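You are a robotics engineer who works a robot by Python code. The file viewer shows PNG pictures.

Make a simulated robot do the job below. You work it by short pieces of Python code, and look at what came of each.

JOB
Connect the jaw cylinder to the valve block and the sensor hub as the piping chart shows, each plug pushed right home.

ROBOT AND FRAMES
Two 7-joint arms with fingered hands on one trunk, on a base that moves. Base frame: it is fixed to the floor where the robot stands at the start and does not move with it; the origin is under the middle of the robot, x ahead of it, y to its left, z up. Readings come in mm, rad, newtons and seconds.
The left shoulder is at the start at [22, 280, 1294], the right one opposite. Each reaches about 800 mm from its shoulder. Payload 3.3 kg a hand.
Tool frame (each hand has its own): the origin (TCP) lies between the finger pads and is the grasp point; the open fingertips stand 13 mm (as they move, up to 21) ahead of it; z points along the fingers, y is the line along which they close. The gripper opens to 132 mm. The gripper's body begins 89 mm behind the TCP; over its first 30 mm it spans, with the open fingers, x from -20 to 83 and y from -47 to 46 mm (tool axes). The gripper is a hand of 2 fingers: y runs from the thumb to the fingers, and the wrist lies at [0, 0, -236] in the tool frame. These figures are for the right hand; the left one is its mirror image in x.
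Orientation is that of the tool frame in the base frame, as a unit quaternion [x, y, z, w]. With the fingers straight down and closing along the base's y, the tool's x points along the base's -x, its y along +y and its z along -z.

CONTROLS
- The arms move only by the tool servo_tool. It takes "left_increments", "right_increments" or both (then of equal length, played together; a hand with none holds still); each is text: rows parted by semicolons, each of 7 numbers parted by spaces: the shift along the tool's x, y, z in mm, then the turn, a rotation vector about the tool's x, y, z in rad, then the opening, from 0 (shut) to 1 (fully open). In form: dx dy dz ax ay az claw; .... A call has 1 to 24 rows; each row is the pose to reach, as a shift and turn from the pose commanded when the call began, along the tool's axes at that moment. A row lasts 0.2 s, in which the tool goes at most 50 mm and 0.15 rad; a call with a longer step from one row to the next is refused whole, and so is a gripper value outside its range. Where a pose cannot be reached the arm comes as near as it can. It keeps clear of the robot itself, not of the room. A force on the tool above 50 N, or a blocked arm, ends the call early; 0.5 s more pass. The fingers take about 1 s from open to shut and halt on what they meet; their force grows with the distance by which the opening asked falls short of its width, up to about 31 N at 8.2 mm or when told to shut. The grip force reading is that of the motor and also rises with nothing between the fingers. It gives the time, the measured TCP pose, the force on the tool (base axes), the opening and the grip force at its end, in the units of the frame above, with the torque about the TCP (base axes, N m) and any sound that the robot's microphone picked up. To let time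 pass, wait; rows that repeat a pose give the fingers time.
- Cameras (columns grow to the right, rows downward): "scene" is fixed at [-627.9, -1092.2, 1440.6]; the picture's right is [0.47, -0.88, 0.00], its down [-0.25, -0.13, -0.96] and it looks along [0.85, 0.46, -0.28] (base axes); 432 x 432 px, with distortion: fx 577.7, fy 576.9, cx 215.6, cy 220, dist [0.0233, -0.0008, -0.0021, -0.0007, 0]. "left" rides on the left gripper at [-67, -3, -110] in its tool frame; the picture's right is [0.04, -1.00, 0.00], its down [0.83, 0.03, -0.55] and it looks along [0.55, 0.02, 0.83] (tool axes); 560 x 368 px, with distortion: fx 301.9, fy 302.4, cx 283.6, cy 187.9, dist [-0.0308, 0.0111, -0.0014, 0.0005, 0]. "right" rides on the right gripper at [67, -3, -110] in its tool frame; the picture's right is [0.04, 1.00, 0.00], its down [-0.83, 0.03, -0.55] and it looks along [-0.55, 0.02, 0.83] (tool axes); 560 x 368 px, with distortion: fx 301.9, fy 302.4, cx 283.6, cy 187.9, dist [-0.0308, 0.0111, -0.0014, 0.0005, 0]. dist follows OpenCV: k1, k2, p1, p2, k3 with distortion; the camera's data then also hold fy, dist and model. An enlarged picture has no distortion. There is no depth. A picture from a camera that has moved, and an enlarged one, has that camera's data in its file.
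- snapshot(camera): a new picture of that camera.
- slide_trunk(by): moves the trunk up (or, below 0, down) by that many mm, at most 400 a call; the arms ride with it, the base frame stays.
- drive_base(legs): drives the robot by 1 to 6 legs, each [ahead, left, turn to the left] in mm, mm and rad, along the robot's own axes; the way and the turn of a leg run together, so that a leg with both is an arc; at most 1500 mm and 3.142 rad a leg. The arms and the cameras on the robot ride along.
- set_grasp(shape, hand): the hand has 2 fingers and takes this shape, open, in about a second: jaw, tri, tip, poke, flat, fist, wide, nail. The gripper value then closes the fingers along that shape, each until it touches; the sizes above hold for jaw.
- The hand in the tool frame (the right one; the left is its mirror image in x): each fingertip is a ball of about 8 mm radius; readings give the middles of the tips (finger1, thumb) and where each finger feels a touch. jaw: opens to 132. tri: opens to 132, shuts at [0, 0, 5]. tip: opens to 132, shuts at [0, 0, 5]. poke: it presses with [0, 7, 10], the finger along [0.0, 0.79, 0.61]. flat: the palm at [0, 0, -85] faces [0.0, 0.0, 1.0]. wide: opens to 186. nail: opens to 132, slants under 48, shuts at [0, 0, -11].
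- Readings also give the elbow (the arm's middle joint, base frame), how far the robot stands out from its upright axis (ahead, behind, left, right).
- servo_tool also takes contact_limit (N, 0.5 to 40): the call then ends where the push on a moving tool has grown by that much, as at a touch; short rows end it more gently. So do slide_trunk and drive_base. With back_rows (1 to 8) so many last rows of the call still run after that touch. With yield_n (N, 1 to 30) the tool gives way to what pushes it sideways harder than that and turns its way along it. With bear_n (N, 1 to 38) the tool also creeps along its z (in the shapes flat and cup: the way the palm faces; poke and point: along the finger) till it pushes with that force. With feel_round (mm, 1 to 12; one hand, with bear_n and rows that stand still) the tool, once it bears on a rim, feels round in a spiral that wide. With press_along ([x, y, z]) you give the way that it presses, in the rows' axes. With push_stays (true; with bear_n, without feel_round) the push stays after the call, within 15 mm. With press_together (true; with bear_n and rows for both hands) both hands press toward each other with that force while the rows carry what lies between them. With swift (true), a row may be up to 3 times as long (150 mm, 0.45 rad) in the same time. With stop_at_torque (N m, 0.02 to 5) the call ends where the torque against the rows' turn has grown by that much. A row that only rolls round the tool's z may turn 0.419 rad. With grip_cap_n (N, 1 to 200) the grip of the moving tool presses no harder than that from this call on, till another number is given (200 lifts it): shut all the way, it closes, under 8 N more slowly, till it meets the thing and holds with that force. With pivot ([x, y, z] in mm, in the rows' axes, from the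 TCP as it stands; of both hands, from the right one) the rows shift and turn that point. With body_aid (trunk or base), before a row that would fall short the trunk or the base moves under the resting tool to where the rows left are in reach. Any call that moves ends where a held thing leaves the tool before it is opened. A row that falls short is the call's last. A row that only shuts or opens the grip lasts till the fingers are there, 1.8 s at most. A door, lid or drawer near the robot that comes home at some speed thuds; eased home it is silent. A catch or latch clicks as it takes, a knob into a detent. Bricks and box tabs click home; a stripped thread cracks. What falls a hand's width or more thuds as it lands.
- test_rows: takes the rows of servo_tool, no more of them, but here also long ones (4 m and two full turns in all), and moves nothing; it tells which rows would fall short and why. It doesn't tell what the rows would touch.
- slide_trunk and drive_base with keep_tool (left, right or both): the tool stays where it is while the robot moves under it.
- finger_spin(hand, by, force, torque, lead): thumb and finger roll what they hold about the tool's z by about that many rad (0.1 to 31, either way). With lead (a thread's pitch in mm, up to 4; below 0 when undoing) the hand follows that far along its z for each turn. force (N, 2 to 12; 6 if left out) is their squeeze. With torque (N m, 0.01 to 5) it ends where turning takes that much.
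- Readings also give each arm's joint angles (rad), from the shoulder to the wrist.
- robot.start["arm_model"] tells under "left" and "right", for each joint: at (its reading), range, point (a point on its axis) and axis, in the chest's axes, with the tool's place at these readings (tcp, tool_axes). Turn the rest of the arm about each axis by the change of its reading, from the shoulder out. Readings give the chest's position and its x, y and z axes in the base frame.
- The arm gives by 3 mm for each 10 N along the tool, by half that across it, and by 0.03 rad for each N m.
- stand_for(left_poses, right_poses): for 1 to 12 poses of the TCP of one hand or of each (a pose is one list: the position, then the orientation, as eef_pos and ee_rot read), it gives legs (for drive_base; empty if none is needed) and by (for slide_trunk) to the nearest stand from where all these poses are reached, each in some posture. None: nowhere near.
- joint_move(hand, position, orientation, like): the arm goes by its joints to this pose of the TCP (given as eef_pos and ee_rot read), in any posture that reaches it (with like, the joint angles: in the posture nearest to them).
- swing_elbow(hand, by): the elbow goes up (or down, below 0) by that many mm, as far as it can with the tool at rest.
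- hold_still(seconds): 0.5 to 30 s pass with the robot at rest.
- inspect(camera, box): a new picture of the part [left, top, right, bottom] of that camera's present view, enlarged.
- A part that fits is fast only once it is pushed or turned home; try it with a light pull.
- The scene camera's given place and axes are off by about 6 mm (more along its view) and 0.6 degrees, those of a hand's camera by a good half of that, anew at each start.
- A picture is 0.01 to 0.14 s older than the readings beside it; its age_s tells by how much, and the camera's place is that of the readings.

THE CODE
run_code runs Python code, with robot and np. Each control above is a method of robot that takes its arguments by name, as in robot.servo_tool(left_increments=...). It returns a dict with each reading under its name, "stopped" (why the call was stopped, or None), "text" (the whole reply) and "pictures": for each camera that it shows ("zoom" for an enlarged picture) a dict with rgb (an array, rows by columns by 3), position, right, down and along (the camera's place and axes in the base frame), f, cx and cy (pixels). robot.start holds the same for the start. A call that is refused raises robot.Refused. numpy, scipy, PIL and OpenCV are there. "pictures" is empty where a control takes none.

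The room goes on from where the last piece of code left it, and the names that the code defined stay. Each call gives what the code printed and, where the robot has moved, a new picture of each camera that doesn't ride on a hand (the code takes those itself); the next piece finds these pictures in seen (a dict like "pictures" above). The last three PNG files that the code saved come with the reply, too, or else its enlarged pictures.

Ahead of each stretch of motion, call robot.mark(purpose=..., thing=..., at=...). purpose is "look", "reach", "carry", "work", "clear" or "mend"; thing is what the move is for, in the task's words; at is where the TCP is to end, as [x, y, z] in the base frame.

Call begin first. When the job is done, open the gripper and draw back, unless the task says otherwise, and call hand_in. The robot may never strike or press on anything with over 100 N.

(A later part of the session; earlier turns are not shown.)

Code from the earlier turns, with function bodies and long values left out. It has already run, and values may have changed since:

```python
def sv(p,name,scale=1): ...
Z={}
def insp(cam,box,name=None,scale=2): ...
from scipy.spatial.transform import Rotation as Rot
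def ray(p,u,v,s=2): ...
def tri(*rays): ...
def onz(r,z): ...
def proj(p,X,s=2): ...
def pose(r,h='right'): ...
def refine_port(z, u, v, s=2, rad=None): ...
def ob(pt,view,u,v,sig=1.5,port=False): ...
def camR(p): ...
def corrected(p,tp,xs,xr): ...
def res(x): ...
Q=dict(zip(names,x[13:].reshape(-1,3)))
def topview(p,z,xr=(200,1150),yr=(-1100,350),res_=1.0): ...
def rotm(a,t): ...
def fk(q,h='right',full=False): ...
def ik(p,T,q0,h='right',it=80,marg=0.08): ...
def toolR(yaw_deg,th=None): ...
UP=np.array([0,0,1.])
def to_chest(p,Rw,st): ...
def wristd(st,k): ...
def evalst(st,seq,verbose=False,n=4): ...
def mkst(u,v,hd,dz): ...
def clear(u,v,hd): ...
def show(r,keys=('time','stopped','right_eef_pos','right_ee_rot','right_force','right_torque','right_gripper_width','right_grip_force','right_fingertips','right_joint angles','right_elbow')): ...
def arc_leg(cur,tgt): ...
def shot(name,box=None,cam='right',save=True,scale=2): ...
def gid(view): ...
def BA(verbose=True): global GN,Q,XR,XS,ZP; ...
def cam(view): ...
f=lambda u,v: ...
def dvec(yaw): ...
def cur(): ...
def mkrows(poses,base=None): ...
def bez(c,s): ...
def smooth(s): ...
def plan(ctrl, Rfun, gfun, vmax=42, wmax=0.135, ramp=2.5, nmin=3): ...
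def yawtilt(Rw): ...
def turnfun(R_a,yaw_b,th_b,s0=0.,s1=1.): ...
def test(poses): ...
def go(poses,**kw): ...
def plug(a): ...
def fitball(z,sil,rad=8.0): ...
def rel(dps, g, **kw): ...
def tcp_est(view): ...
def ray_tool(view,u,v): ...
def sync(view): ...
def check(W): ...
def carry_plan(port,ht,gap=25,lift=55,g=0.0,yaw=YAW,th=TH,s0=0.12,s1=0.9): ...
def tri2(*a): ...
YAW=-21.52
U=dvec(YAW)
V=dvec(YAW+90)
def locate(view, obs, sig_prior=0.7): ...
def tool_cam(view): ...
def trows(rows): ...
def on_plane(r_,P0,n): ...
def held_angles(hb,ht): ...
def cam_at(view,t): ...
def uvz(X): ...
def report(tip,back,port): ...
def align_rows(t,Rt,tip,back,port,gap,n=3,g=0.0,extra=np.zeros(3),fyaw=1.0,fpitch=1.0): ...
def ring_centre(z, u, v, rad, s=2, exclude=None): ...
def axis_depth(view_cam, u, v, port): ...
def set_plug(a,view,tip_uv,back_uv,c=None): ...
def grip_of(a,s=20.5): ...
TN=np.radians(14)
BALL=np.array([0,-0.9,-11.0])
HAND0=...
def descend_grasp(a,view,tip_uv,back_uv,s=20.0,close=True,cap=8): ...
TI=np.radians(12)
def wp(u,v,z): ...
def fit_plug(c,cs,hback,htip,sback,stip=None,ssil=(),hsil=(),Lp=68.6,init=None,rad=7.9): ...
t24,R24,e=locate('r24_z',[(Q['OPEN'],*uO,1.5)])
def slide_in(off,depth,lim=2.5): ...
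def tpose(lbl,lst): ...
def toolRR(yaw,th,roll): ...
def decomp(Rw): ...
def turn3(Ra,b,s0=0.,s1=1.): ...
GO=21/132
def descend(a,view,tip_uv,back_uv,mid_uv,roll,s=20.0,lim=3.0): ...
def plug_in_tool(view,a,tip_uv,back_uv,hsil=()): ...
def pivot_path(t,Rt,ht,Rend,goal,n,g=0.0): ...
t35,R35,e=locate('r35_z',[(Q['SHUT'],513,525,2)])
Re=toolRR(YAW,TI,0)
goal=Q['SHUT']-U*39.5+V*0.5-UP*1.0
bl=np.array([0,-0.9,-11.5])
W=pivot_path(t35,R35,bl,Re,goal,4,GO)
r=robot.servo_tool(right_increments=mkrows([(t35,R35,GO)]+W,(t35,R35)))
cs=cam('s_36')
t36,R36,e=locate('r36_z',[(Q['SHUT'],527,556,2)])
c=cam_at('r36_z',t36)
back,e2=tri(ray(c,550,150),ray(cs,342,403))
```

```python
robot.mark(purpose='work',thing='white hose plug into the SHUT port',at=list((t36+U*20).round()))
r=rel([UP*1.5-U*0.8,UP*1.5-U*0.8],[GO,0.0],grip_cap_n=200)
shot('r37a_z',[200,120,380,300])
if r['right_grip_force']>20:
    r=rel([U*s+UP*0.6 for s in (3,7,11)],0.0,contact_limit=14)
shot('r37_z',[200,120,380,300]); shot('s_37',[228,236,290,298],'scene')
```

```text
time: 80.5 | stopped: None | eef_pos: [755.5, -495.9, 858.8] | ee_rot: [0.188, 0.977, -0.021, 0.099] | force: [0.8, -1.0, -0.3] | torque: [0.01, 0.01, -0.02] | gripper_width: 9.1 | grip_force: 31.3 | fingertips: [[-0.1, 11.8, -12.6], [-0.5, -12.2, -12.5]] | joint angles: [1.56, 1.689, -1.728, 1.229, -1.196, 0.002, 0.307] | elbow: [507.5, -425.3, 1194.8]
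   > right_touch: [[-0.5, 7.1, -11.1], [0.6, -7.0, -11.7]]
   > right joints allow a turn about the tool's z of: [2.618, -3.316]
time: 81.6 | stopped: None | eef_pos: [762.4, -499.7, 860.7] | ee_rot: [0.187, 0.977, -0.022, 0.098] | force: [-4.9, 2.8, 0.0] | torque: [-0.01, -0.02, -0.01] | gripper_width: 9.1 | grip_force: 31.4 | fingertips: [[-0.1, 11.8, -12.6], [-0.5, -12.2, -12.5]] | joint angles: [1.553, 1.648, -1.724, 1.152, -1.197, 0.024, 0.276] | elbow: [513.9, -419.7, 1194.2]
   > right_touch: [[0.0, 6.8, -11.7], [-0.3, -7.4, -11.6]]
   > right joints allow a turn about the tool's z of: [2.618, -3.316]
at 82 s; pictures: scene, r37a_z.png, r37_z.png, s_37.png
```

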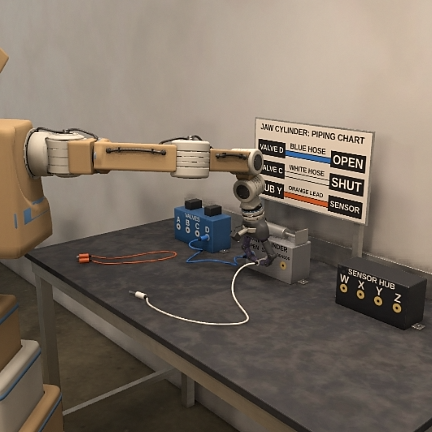

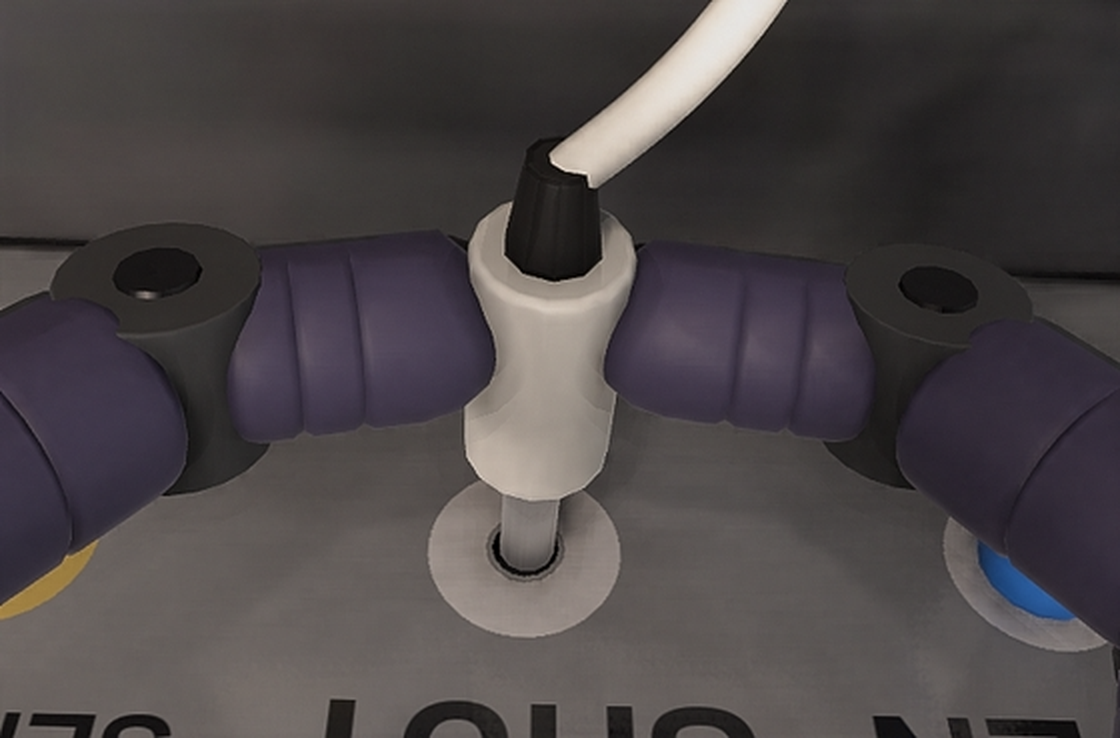

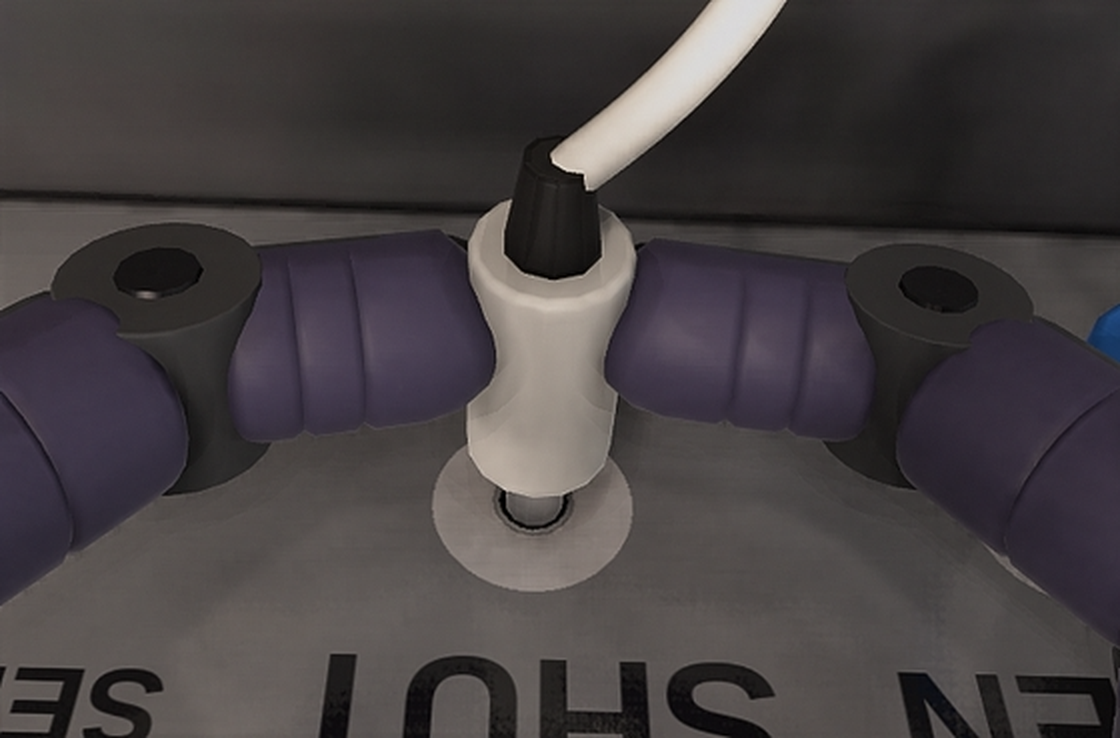

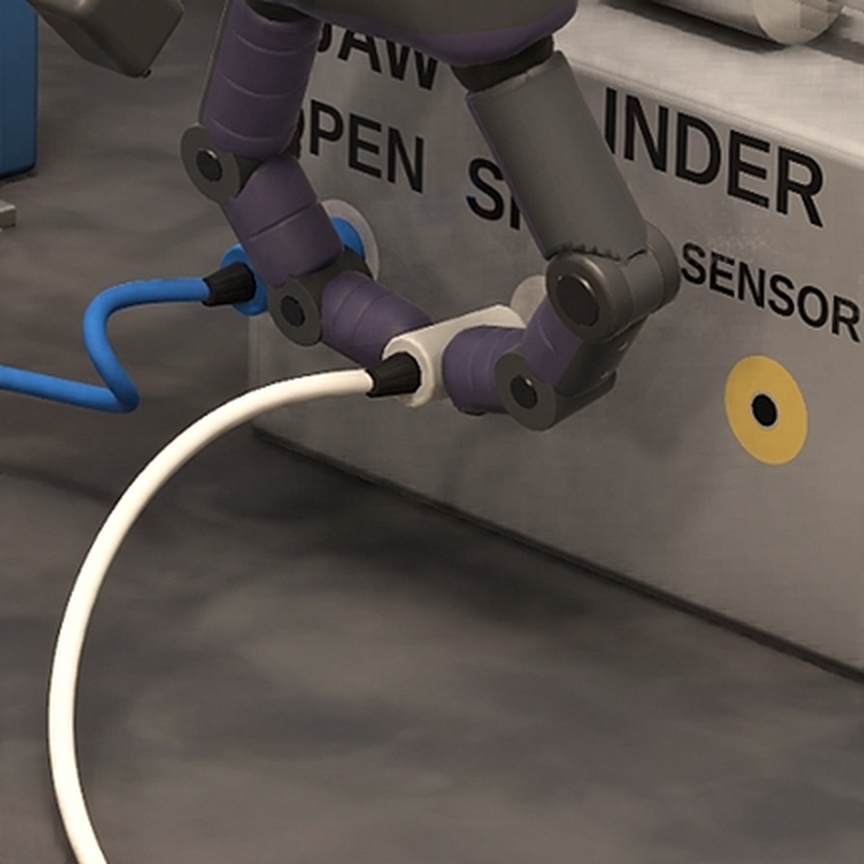

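```python
dp=axis_depth(cam('s_37'),372,383,'SHUT'); print(dp)
def push_home(rem):
    r=rel([U*s for s in np.linspace(0,rem+3,max(3,int((rem+3)/3.5)+1)+1)[1:]],0.0,contact_limit=14)
    f=-np.array(r['right_force'])@U; print('push',round(f,1))
    if 'snap' in r['text'] or 'click' in r['text']:
        b=min(8,f/2.3+2.3); r=rel([-U*s for s in (b*0.4,b*0.8,b)],0.0); print('pull',(np.array(r['right_force'])@U).round(1))
    return r
r=push_home(-dp[0]-38.3)
shot('r38_z',[200,120,380,300]); shot('s_38',[228,236,290,298],'scene'); shot('s_38w',[110,262,182,334],'scene')
```

```text
(np.float64(-49.10041295188775), array([-49.1 ,   0.11,   0.2 ]))
time: 82.9 | stopped: None | eef_pos: [774.7, -505.3, 860.4] | ee_rot: [0.187, 0.977, -0.022, 0.097] | force: [-10.6, 5.8, -0.9] | torque: [-0.03, -0.12, 0.03] | gripper_width: 9.0 | grip_force: 31.3 | fingertips: [[-0.1, 11.8, -12.6], [-0.5, -12.2, -12.5]] | joint angles: [1.541, 1.588, -1.724, 1.038, -1.196, 0.056, 0.23] | elbow: [531.7, -413.1, 1195.2]
   > right_touch: [[-1.2, 6.5, -10.0], [-0.3, -7.3, -11.1]]
   > right joints allow a turn about the tool's z of: [2.793, -3.142]
   > heard: snap
push 12.0
time: 83.6 | stopped: None | eef_pos: [773.9, -503.2, 860.2] | ee_rot: [0.187, 0.977, -0.021, 0.102] | force: [4.0, -2.5, 0.5] | torque: [0.01, 0.05, 0.0] | gripper_width: 8.5 | grip_force: 31.1 | fingertips: [[-0.1, 11.8, -12.6], [-0.5, -12.2, -12.5]] | joint angles: [1.543, 1.614, -1.716, 1.087, -1.194, 0.038, 0.25] | elbow: [524.6, -417.6, 1192.9]
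   > right_touch: [[-0.1, 6.9, -10.7], [0.0, -7.0, -11.7]]
   > right joints allow a turn about the tool's z of: [2.793, -3.142]
pull 4.6
at 84 s; pictures: scene, r38_z.png, s_38.png, s_38w.png
```

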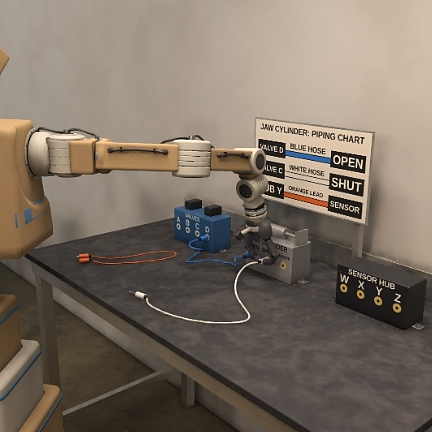

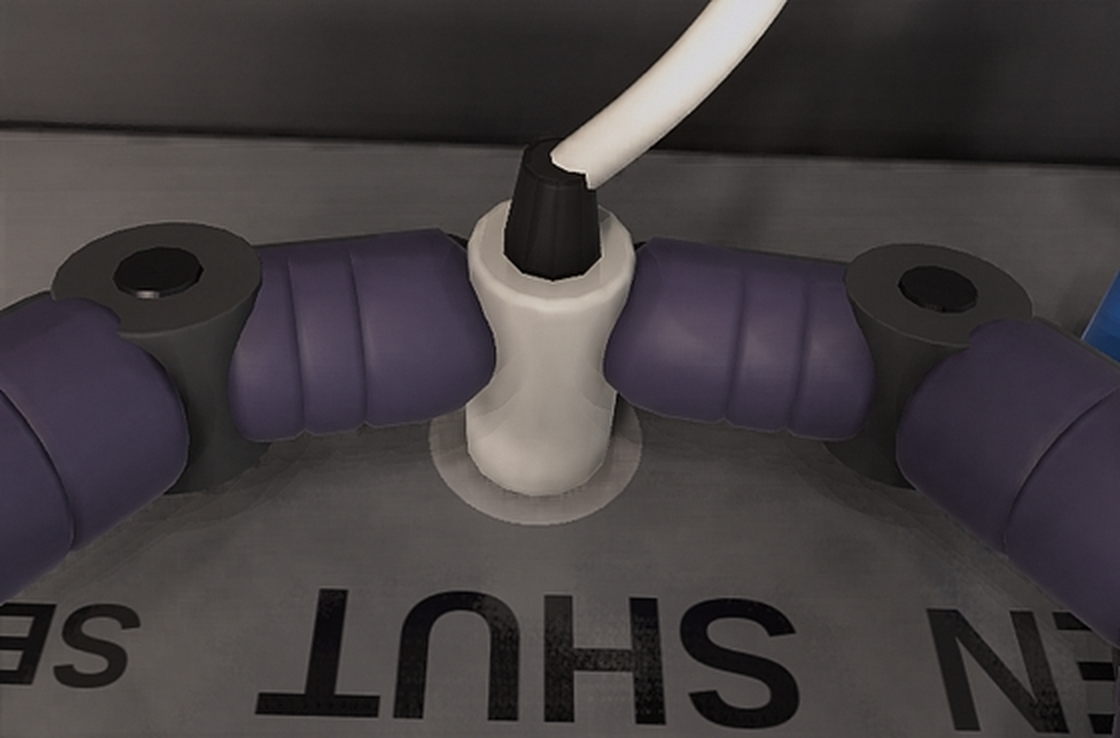

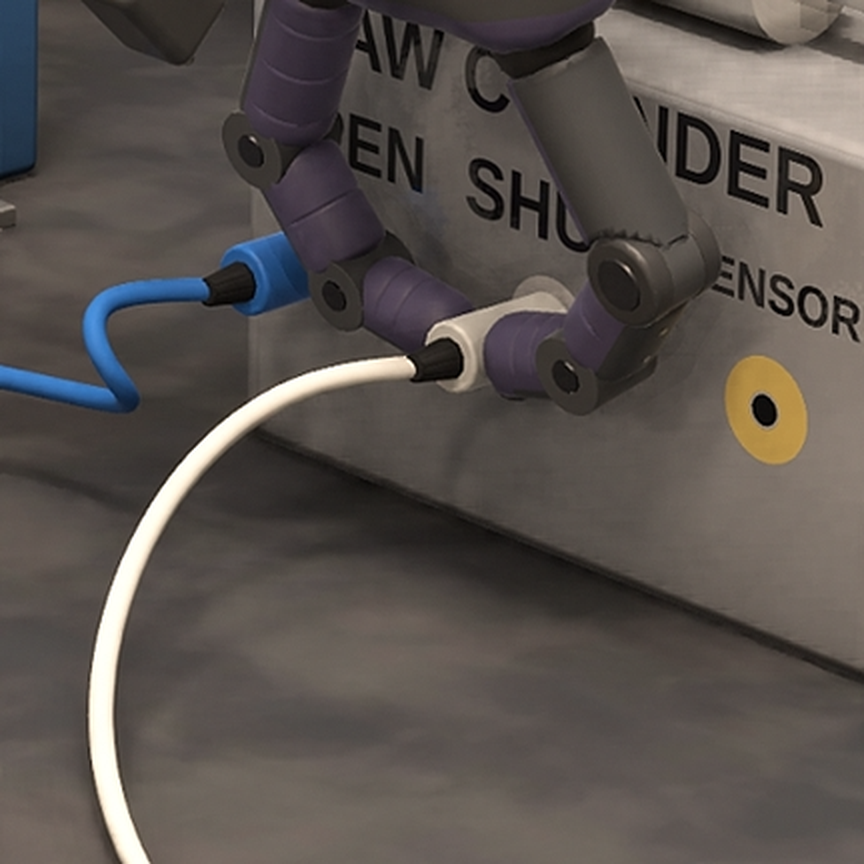

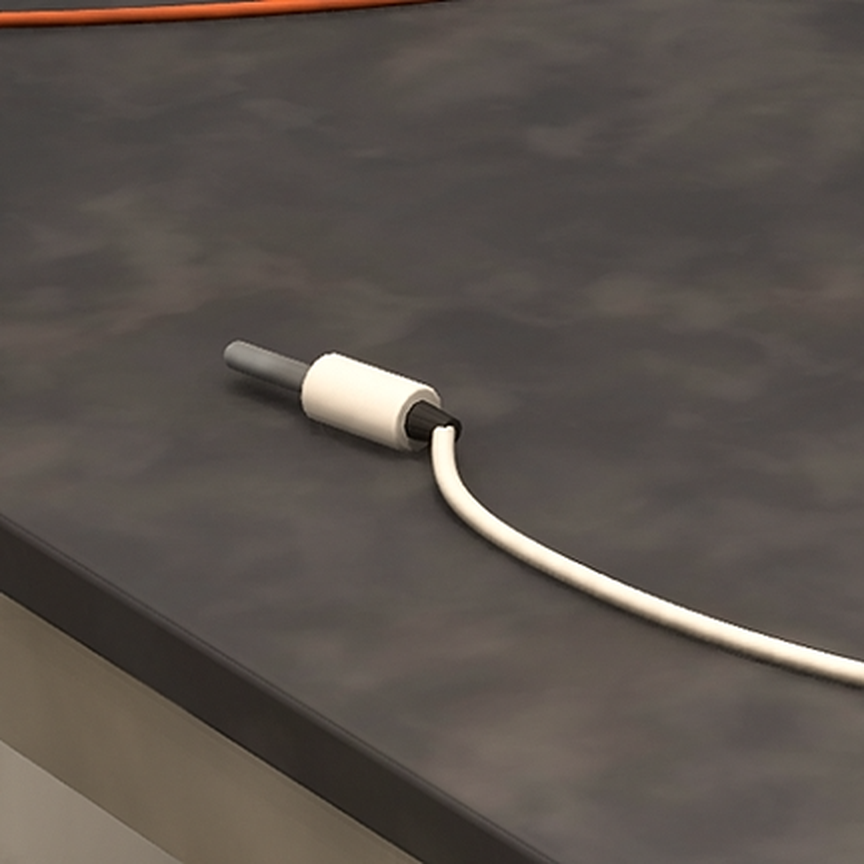

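```python
set_plug('w1','s_38w',(228,351),(452,427))
gp,gy=grip_of('w1',20); Rg=toolRR(gy,TN,0); pre=gp-Rg.apply(BALL)+UP*26
pa,Ra=sync('r38_z'); pa=pa-U*2
W=plan([pa,pa+UP*75-U*10,pa+UP*50-U*130,pre+UP*40+U*50-V*10,pre],turn3(Ra,(gy,TN,0),0.14,0.92),lambda s:GO); HANDPTS=HAND0; check(W[1:]); t=test(W)
for p,Rw,g in W: print(round(p@U),round(p@V),round(p[2]),round(yawtilt(Rw)[0]),end=' | ')
if 'every row' in t['text']:
    robot.mark(purpose='clear',thing='white hose plug in the SHUT port',at=list((pa+UP*30-U*15).round()))
    r=robot.servo_tool(right_increments=trows([[0,0,0,0,0,0,GO]])); show(r)
    robot.mark(purpose='reach',thing='second white hose plug',at=list(pre.round()))
    r=robot.servo_tool(right_increments=mkrows(W,(pa,Ra))); show(r); print(pre)
    shot('r39_z',[190,70,420,260]); shot('s_39b',[228,236,290,298],'scene')
```

```text
w1 (array([ 503.08, -239.14,  828.68]), array([ 492.76, -305.41,  828.68])) 67.1 81.2
nearest to the faces 30.1 camera over table 89.3
17 rows: every row is in reach
right fingertips at the last pose, as now bent (base frame): [[480.0, -284.0, 856.0], [504.0, -288.0, 857.0]]
901 -184 871 -22 | 885 -183 892 -21 | 871 -181 899 -13 | 853 -178 904 -6 | 833 -174 906 2 | 810 -169 907 10 | 786 -163 905 18 | 760 -155 903 25 | 734 -146 899 33 | 707 -136 894 41 | 680 -126 888 48 | 655 -116 881 56 | 630 -106 874 64 | 608 -97 866 72 | 588 -89 858 79 | 571 -83 849 81 | 565 -82 844 81 | time: 85.6 | stopped: None | eef_pos: [773.7, -503.1, 860.6] | ee_rot: [0.188, 0.977, -0.021, 0.101] | force: [-0.7, -0.1, -0.5] | torque: [0.02, 0.03, 0.0] | gripper_width: 21.7 | grip_force: 0.0 | fingertips: [[0.1, 18.9, -11.1], [0.3, -20.8, -11.0]] | joint angles: [1.541, 1.607, -1.714, 1.075, -1.196, 0.044, 0.246] | elbow: [526.1, -417.5, 1194.7]
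   > right_mean force: [0.99, -0.96, 0.06]
   > right joints allow a turn about the tool's z of: [2.618, -3.142]
time: 90.0 | stopped: None | eef_pos: [491.0, -283.8, 844.3] | ee_rot: [-0.646, 0.753, 0.082, 0.091] | force: [-0.1, 0.1, 0.4] | torque: [0.01, -0.03, -0.01] | gripper_width: 21.7 | grip_force: 0.1 | fingertips: [[0.1, 18.9, -11.1], [0.3, -20.8, -11.0]] | joint angles: [1.403, 2.349, -1.915, 2.459, -1.023, -0.063, -1.037] | elbow: [312.6, -426.6, 1225.1]
   > right joints allow a turn about the tool's z of: [4.014, -1.92]
[ 495.3  -283.24  844.01]
at 90 s; pictures: scene, r39_z.png, s_39b.png
```

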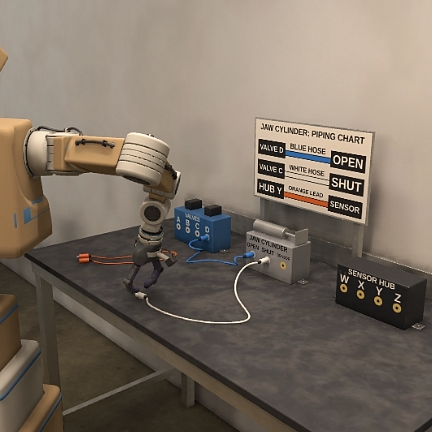

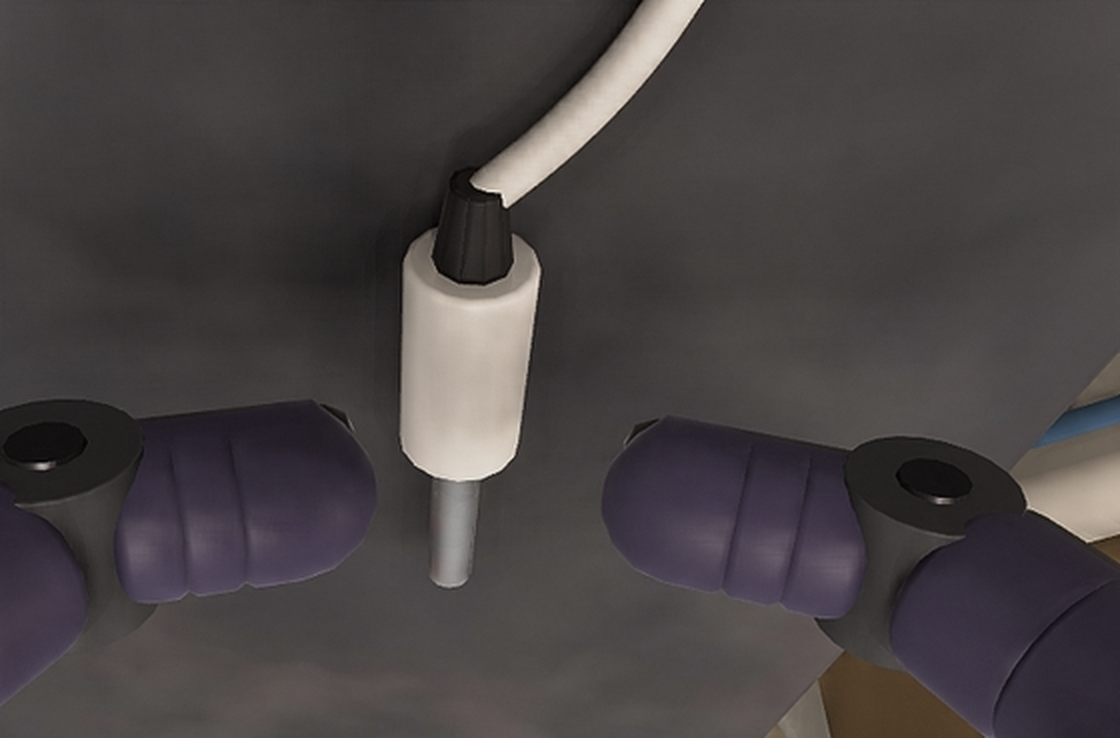

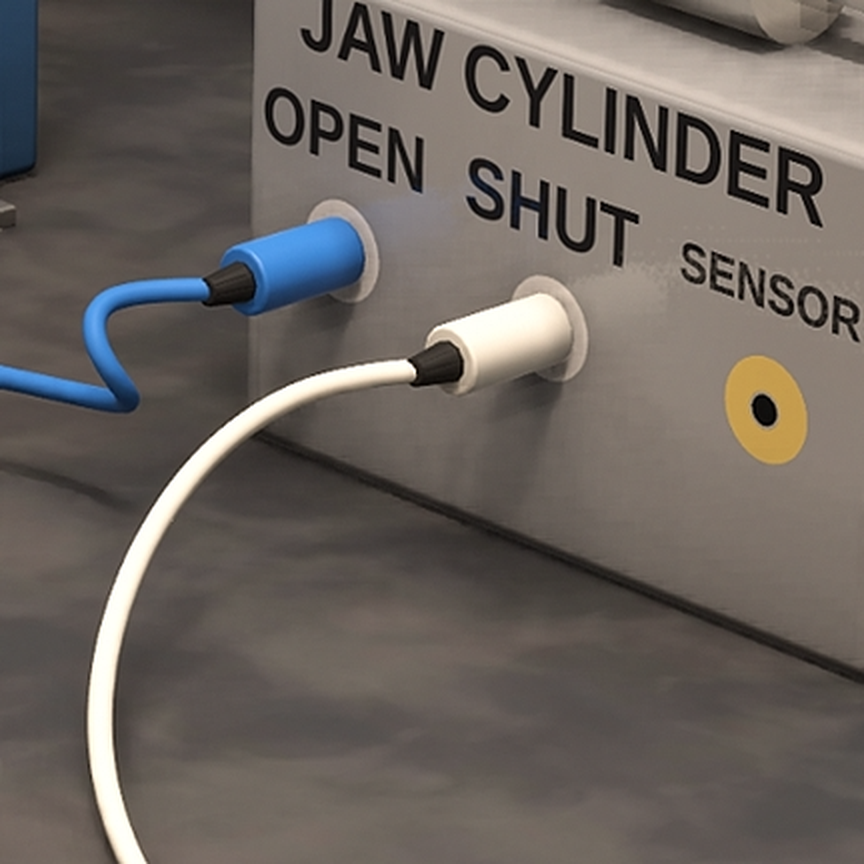

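```python
r=descend('w1','r39_z',(449,578),(475,186),(489,498),0.0)
if r['stopped'] and 'force' in r['stopped']:
    r=robot.servo_tool(right_increments='0 0 0 0 0 0 0',grip_cap_n=11); show(r)
shot('r40_z',[200,120,380,300])
```

```text
w1 (array([ 502.71, -237.95,  828.68]), array([ 491.53, -304.73,  828.68])) 67.7 80.5
mid of tips [  0.    -0.92 -11.58]
shift [ 4.31 -2.75 24.73] turn -0.8
time: 92.1 | stopped: stopped in row 8 (right hand): the force on the tool changed by as much as was asked; the commanded pose now lies on the row's line, as far along as the tool got | eef_pos: [495.5, -284.7, 817.3] | ee_rot: [-0.641, 0.758, 0.077, 0.095] | force: [-0.4, 0.0, 1.6] | torque: [0.01, 0.0, 0.05] | gripper_width: 21.9 | grip_force: 0.0 | fingertips: [[0.1, 18.9, -11.1], [0.9, -18.9, -11.0]] | joint angles: [1.461, 2.309, -2.061, 2.398, -0.953, -0.143, -1.082] | elbow: [320.3, -428.2, 1211.4]
   > right_touch: [[4.8, 13.9, -3.0], [4.7, -12.7, -3.1]]
   > right joints allow a turn about the tool's z of: [4.014, -1.92]
   > stopped in row 8 (right hand): the force on the tool changed by as much as was asked; the commanded pose now lies on the row's line, as far along as the tool got
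planned [ 494.36 -282.27  819.01]
time: 92.8 | stopped: None | eef_pos: [497.0, -283.7, 818.4] | ee_rot: [-0.641, 0.758, 0.077, 0.095] | force: [0.7, -0.3, 1.1] | torque: [-0.03, 0.04, -0.01] | gripper_width: 11.6 | grip_force: 9.1 | fingertips: [[0.3, 14.4, -10.4], [-0.4, -14.2, -11.3]] | joint angles: [1.461, 2.307, -2.059, 2.402, -0.955, -0.145, -1.077] | elbow: [321.0, -431.8, 1209.9]
   > right_mean force: [0.01, -0.18, 1.12]
   > right_touch: [[0.6, 7.9, -7.9], [0.0, -7.0, -9.5]]
   > right joints allow a turn about the tool's z of: [4.014, -1.92]
at 93 s; pictures: scene, r40_z.png
```

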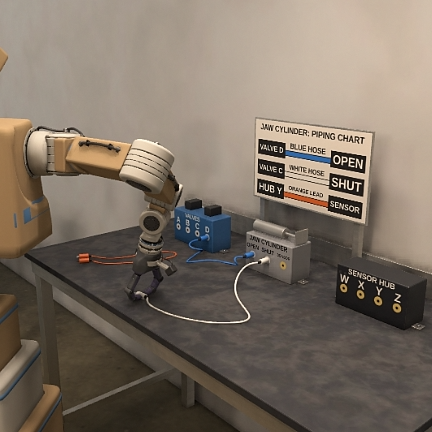

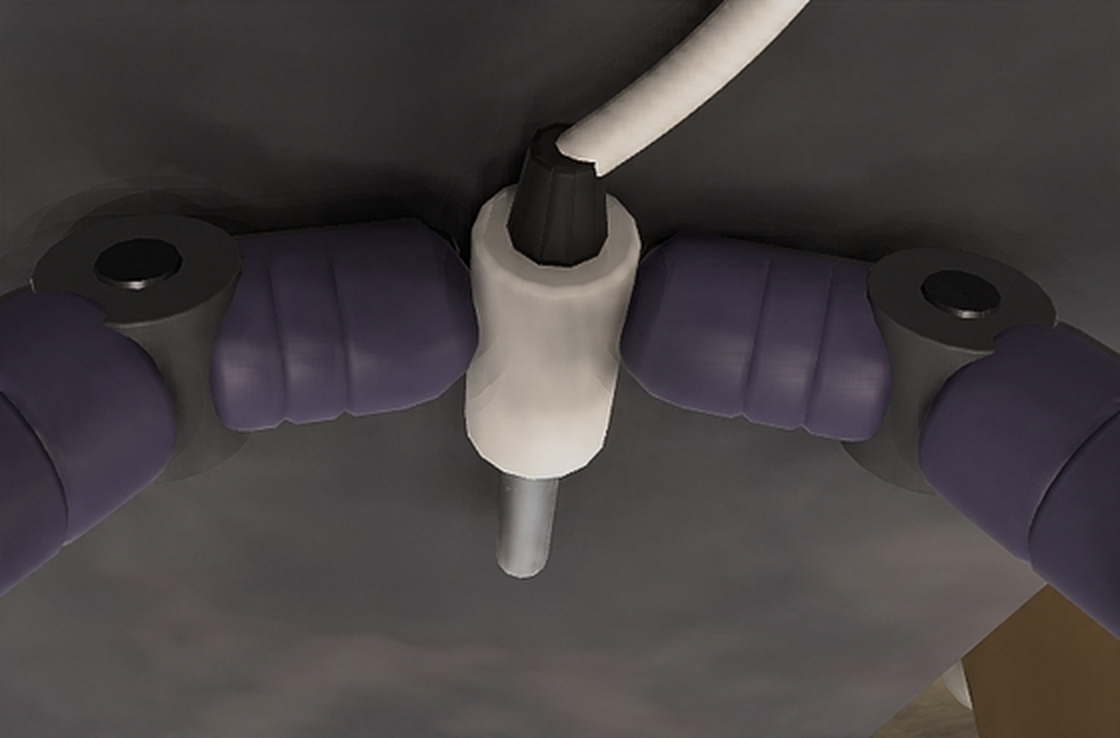

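```python
HTc=np.array([-47.0,-1.2,0.8])
Re=toolRR(YAW,TI,0); end=Q['C']-U*20-Re.apply(HTc); pa,Ra=cur()
W=plan([pa,pa+UP*70+U*12,wp(660,60,905),end-U*70+UP*20+V*8,end],turn3(Ra,(YAW,TI,0),0.08,0.88),lambda s:0,vmax=30)
HANDPTS=np.r_[HAND0,[HTc]]; check(W); t=test(W)
for p,Rw,g in W: print(round(p@U),round(p@V),round(p[2]),round(yawtilt(Rw)[0]),end=' | ')
if 'every row' in t['text']:
    robot.mark(purpose='carry',thing='white hose plug to valve port C',at=list(end.round()))
    r=go(W); print(end)
    shot('r41_z',[200,120,380,300]); shot('s_41',[165,208,222,265],'scene')
```

```text
nearest to the faces 20.0 camera over table 71.4
18 rows: right hand would fall short: row 4, 5, 6, 7, 8, 9, 10 (row 4: joint 4 at its end (1 is at the shoulder); short by 16.0 mm and 0.105 rad; another posture of the arm reaches the last pose; with body_aid the robot looks for a place from which the rows are in reach)
right fingertips at the last pose, as now bent (base frame): [[847.0, -176.0, 872.0], [836.0, -202.0, 873.0]]
568 -81 826 80 | 574 -75 841 79 | 583 -65 853 71 | 594 -52 863 64 | 607 -36 872 57 | 622 -18 878 49 | 639 2 882 42 | 658 21 885 34 | 678 41 887 27 | 699 60 887 19 | 721 77 886 12 | 744 93 884 4 | 766 106 881 -3 | 788 117 877 -11 | 809 126 873 -18 | 834 131 868 -22 | 851 132 863 -22 | 856 132 862 -22 |
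at 93 s; pictures: scene
```

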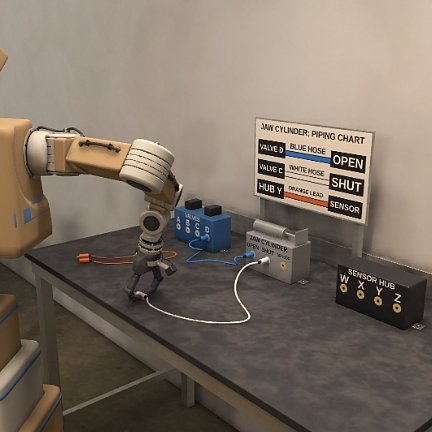

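```python
W=plan([pa,pa+UP*60+U*35,wp(730,-95,895),wp(715,140,910),end-U*60+UP*12,end],turn3(Ra,(YAW,TI,0),0.08,0.88),lambda s:0,vmax=32)
check(W); t=test(W)
for p,Rw,g in W: print(round(p@U),round(p@V),round(p[2]),round(yawtilt(Rw)[0]),end=' | ')
if 'every row' in t['text']:
    robot.mark(purpose='carry',thing='white hose plug to valve port C',at=list(end.round()))
    r=go(W); print(end)
    shot('r41_z',[200,120,380,300]); shot('s_41',[165,208,222,265],'scene')
```

```text
nearest to the faces 20.0 camera over table 70.7
18 rows: every row is in reach
right fingertips at the last pose, as now bent (base frame): [[847.0, -176.0, 872.0], [836.0, -202.0, 873.0]]
571 -82 826 80 | 586 -81 840 80 | 604 -78 853 73 | 623 -72 864 65 | 643 -60 872 58 | 662 -45 879 50 | 680 -25 885 43 | 697 -3 888 35 | 713 21 890 28 | 728 45 891 20 | 743 68 890 13 | 759 89 887 5 | 774 106 884 -2 | 791 118 879 -10 | 809 127 874 -17 | 832 131 868 -22 | 850 132 863 -22 | 856 132 862 -22 | time: 97.5 | stopped: None | eef_pos: [843.2, -190.7, 861.7] | ee_rot: [0.183, 0.977, -0.02, 0.105] | force: [-0.9, 0.2, 0.4] | torque: [0.01, 0.01, 0.03] | gripper_width: 10.2 | grip_force: 11.1 | fingertips: [[-0.3, 12.3, -11.9], [0.0, -13.7, -11.6]] | joint angles: [1.674, 1.045, -1.861, 1.588, -1.29, -0.171, 1.285] | elbow: [646.2, -311.2, 1208.1]
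   > right_touch: [[0.3, 6.5, -10.7], [0.4, -8.1, -11.6]]
   > right joints allow a turn about the tool's z of: [1.745, -4.363]
[ 844.72 -191.55  861.71]
at 98 s; pictures: scene, r41_z.png, s_41.png
```

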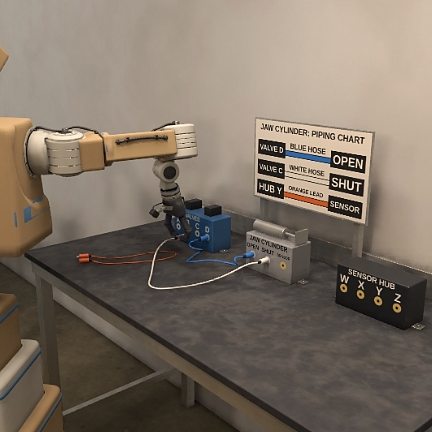

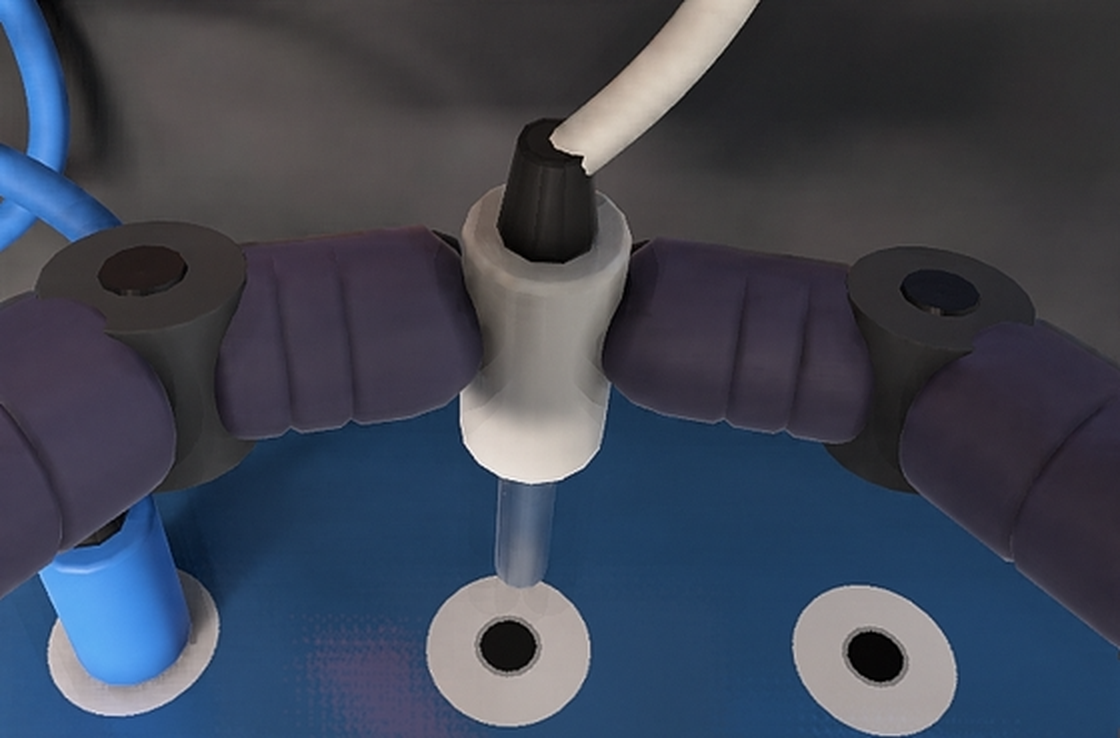

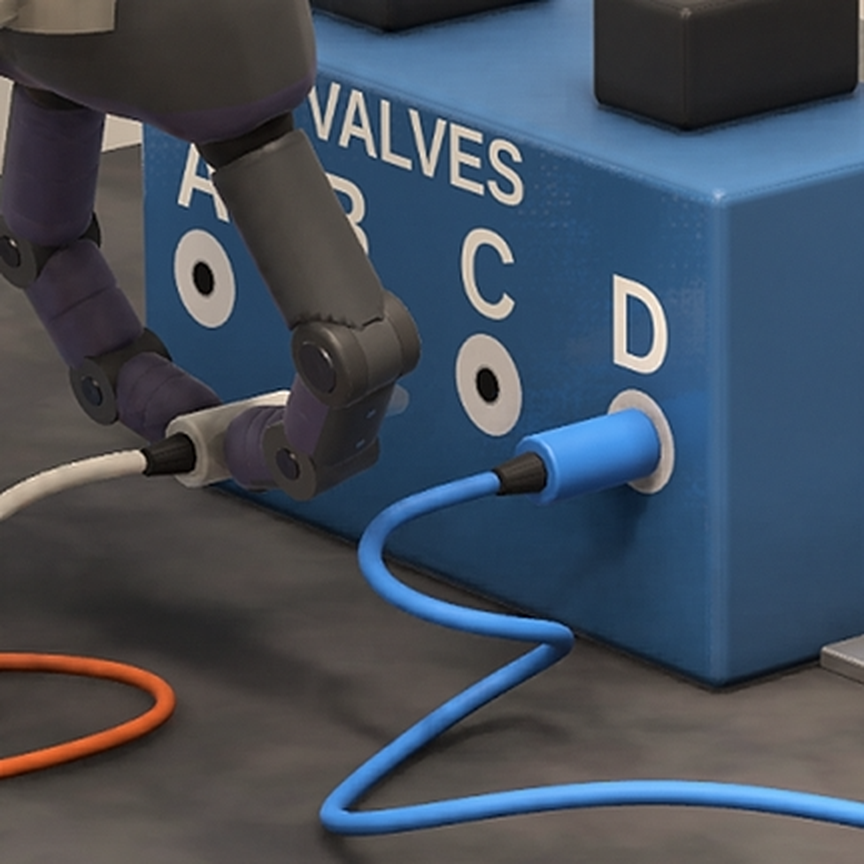

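```python
uC=refine_port(Z['r41_z'],508,645,rad=25); uB=refine_port(Z['r41_z'],875,656,rad=25)
t41,R41,e=locate('r41_z',[(Q['C'],*uC,1),(Q['B'],*uB,1)]); print(t41,e)
c=cam_at('r41_z',t41); cs=cam('s_41')
tip,back=fit_plug(c,cs,(549,143),(520,578),(143,461),stip=(406,399),hsil=[(463,240),(632,245),(460,425),(604,430)],init=t41-U*22+UP*5,rad=7.5)
report(tip,back,'C'); hb,ht=R41.inv().apply(back-t41),R41.inv().apply(tip-t41); print(hb,ht,held_angles(hb,ht))
def level_R(Rt,tip,back,roll):
    d=(tip-back)/np.linalg.norm(tip-back); ax=np.cross(d,U); R1=Rot.from_rotvec(ax/np.linalg.norm(ax)*np.arcsin(np.linalg.norm(ax)))*Rt
    return Rot.from_rotvec(U*(roll-decomp(R1)[2]))*R1
Re=level_R(R41,tip,back,np.radians(-10)); print(decomp(Re))
W=pivot_path(t41,R41,ht,Re,Q['C']-U*4.5,4)
robot.mark(purpose='work',thing='white hose plug into valve port C',at=list((W[-1][0]+U*35).round()))
r=robot.servo_tool(right_increments=mkrows(W,(t41,R41))); show(r)
shot('r42_z',[200,120,380,300]); shot('s_42',[165,208,222,265],'scene')
```

```text
[ 844.7  -190.    862.03] [ 0.87  1.07  0.07  0.49  0.35 -0.24 -0.28]
fit residuals [ 1.5 -0.1  0.  -1.1  0.3  0.7  0.2  0.2 -1.  -0.8 -0.3 -0.1 -0.2]
tip-port [-21.17   0.83   1.52] len 68.8 yaw -0.2 pitch -0.3
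[ 20.43  -1.4  -15.29] [-46.67  -2.05  -0.27] (np.float64(12.623178178469795), np.float64(-0.5417540486177034))
[-20.97   0.22  -0.17]
time: 98.7 | stopped: None | eef_pos: [857.7, -199.0, 861.3] | ee_rot: [0.174, 0.975, -0.105, 0.09] | force: [0.1, 0.9, -0.1] | torque: [0.01, -0.04, 0.01] | gripper_width: 10.2 | grip_force: 11.1 | fingertips: [[-0.3, 12.3, -11.9], [0.0, -13.7, -11.6]] | joint angles: [1.731, 0.84, -2.032, 1.384, -1.337, -0.103, 1.276] | elbow: [671.5, -257.5, 1219.6]
   > right_touch: [[-0.4, 7.2, -10.6], [0.0, -8.5, -11.0]]
   > right joints allow a turn about the tool's z of: [1.745, -4.363]
at 99 s; pictures: scene, r42_z.png, s_42.png
```

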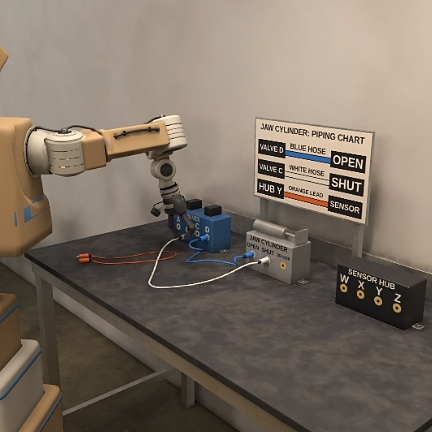

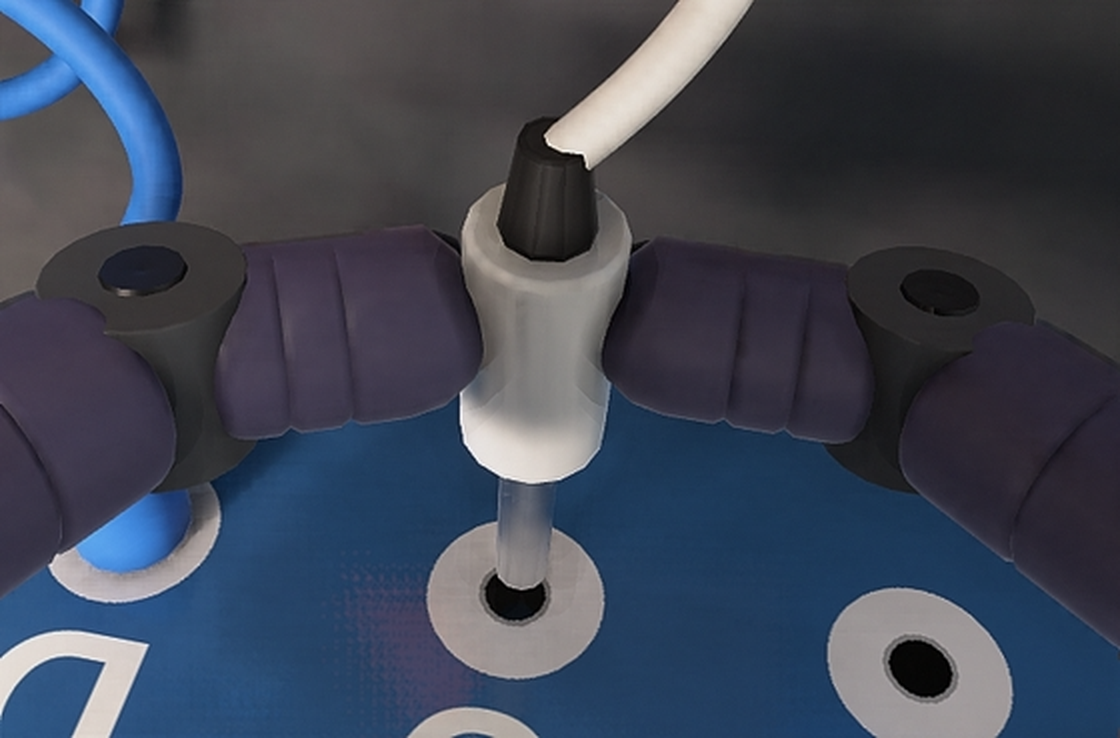

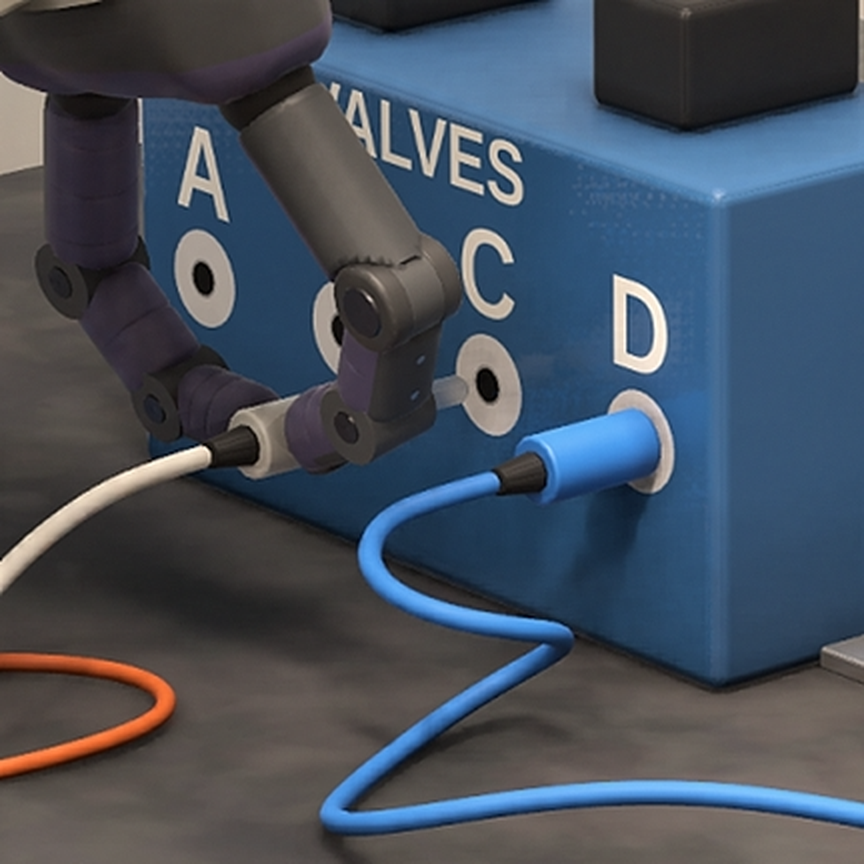

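```python
uB=refine_port(Z['r42_z'],921,668,rad=25)
t42,R42,e=locate('r42_z',[(Q['C'],515,596,1.5),(Q['B'],*uB,1)]); print(t42,e)
c=cam_at('r42_z',t42); cs=cam('s_42')
tip,back=fit_plug(c,cs,(549,141),(521,579),(208,456),stip=(467,388),hsil=[(463,240),(632,245),(460,425),(604,430)],init=t42-U*22+UP*5,rad=7.5)
report(tip,back,'C'); report(t42+R42.apply(ht),t42+R42.apply(hb),'C')
off=uvz(tip-Q['C'])
if np.hypot(off[1],off[2])<2:
    r=slide_in(off,10)
    shot('r43_z',[200,120,380,300]); shot('s_43',[165,208,222,265],'scene')
```

```text
[ 858.14 -198.11  860.16] [ 0.47  0.73 -1.13  1.   -1.13 -0.47  0.64]
fit residuals [ 1.4  0.2 -0.3 -0.5  0.2  0.2  0.1 -0.  -0.5 -0.6  0.2  0.2 -0.2]
tip-port [-5.12  0.37  0.49] len 68.7 yaw -0.2 pitch 0.7
tip-port [-5.72 -0.06 -0.03] len 68.8 yaw -0.4 pitch -0.1
time: 99.8 | stopped: None | eef_pos: [870.2, -205.4, 859.9] | ee_rot: [0.173, 0.975, -0.105, 0.09] | force: [0.5, -0.5, -0.3] | torque: [-0.01, 0.0, -0.03] | gripper_width: 10.2 | grip_force: 10.5 | fingertips: [[-0.3, 12.3, -11.9], [0.0, -13.7, -11.6]] | joint angles: [1.723, 0.817, -2.04, 1.288, -1.318, -0.077, 1.208] | elbow: [677.7, -251.4, 1218.7]
   > right_touch: [[-0.1, 7.0, -11.0], [0.1, -7.8, -11.5]]
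   > right joints allow a turn about the tool's z of: [1.745, -4.363]
at 100 s; pictures: scene, r43_z.png, s_43.png
```

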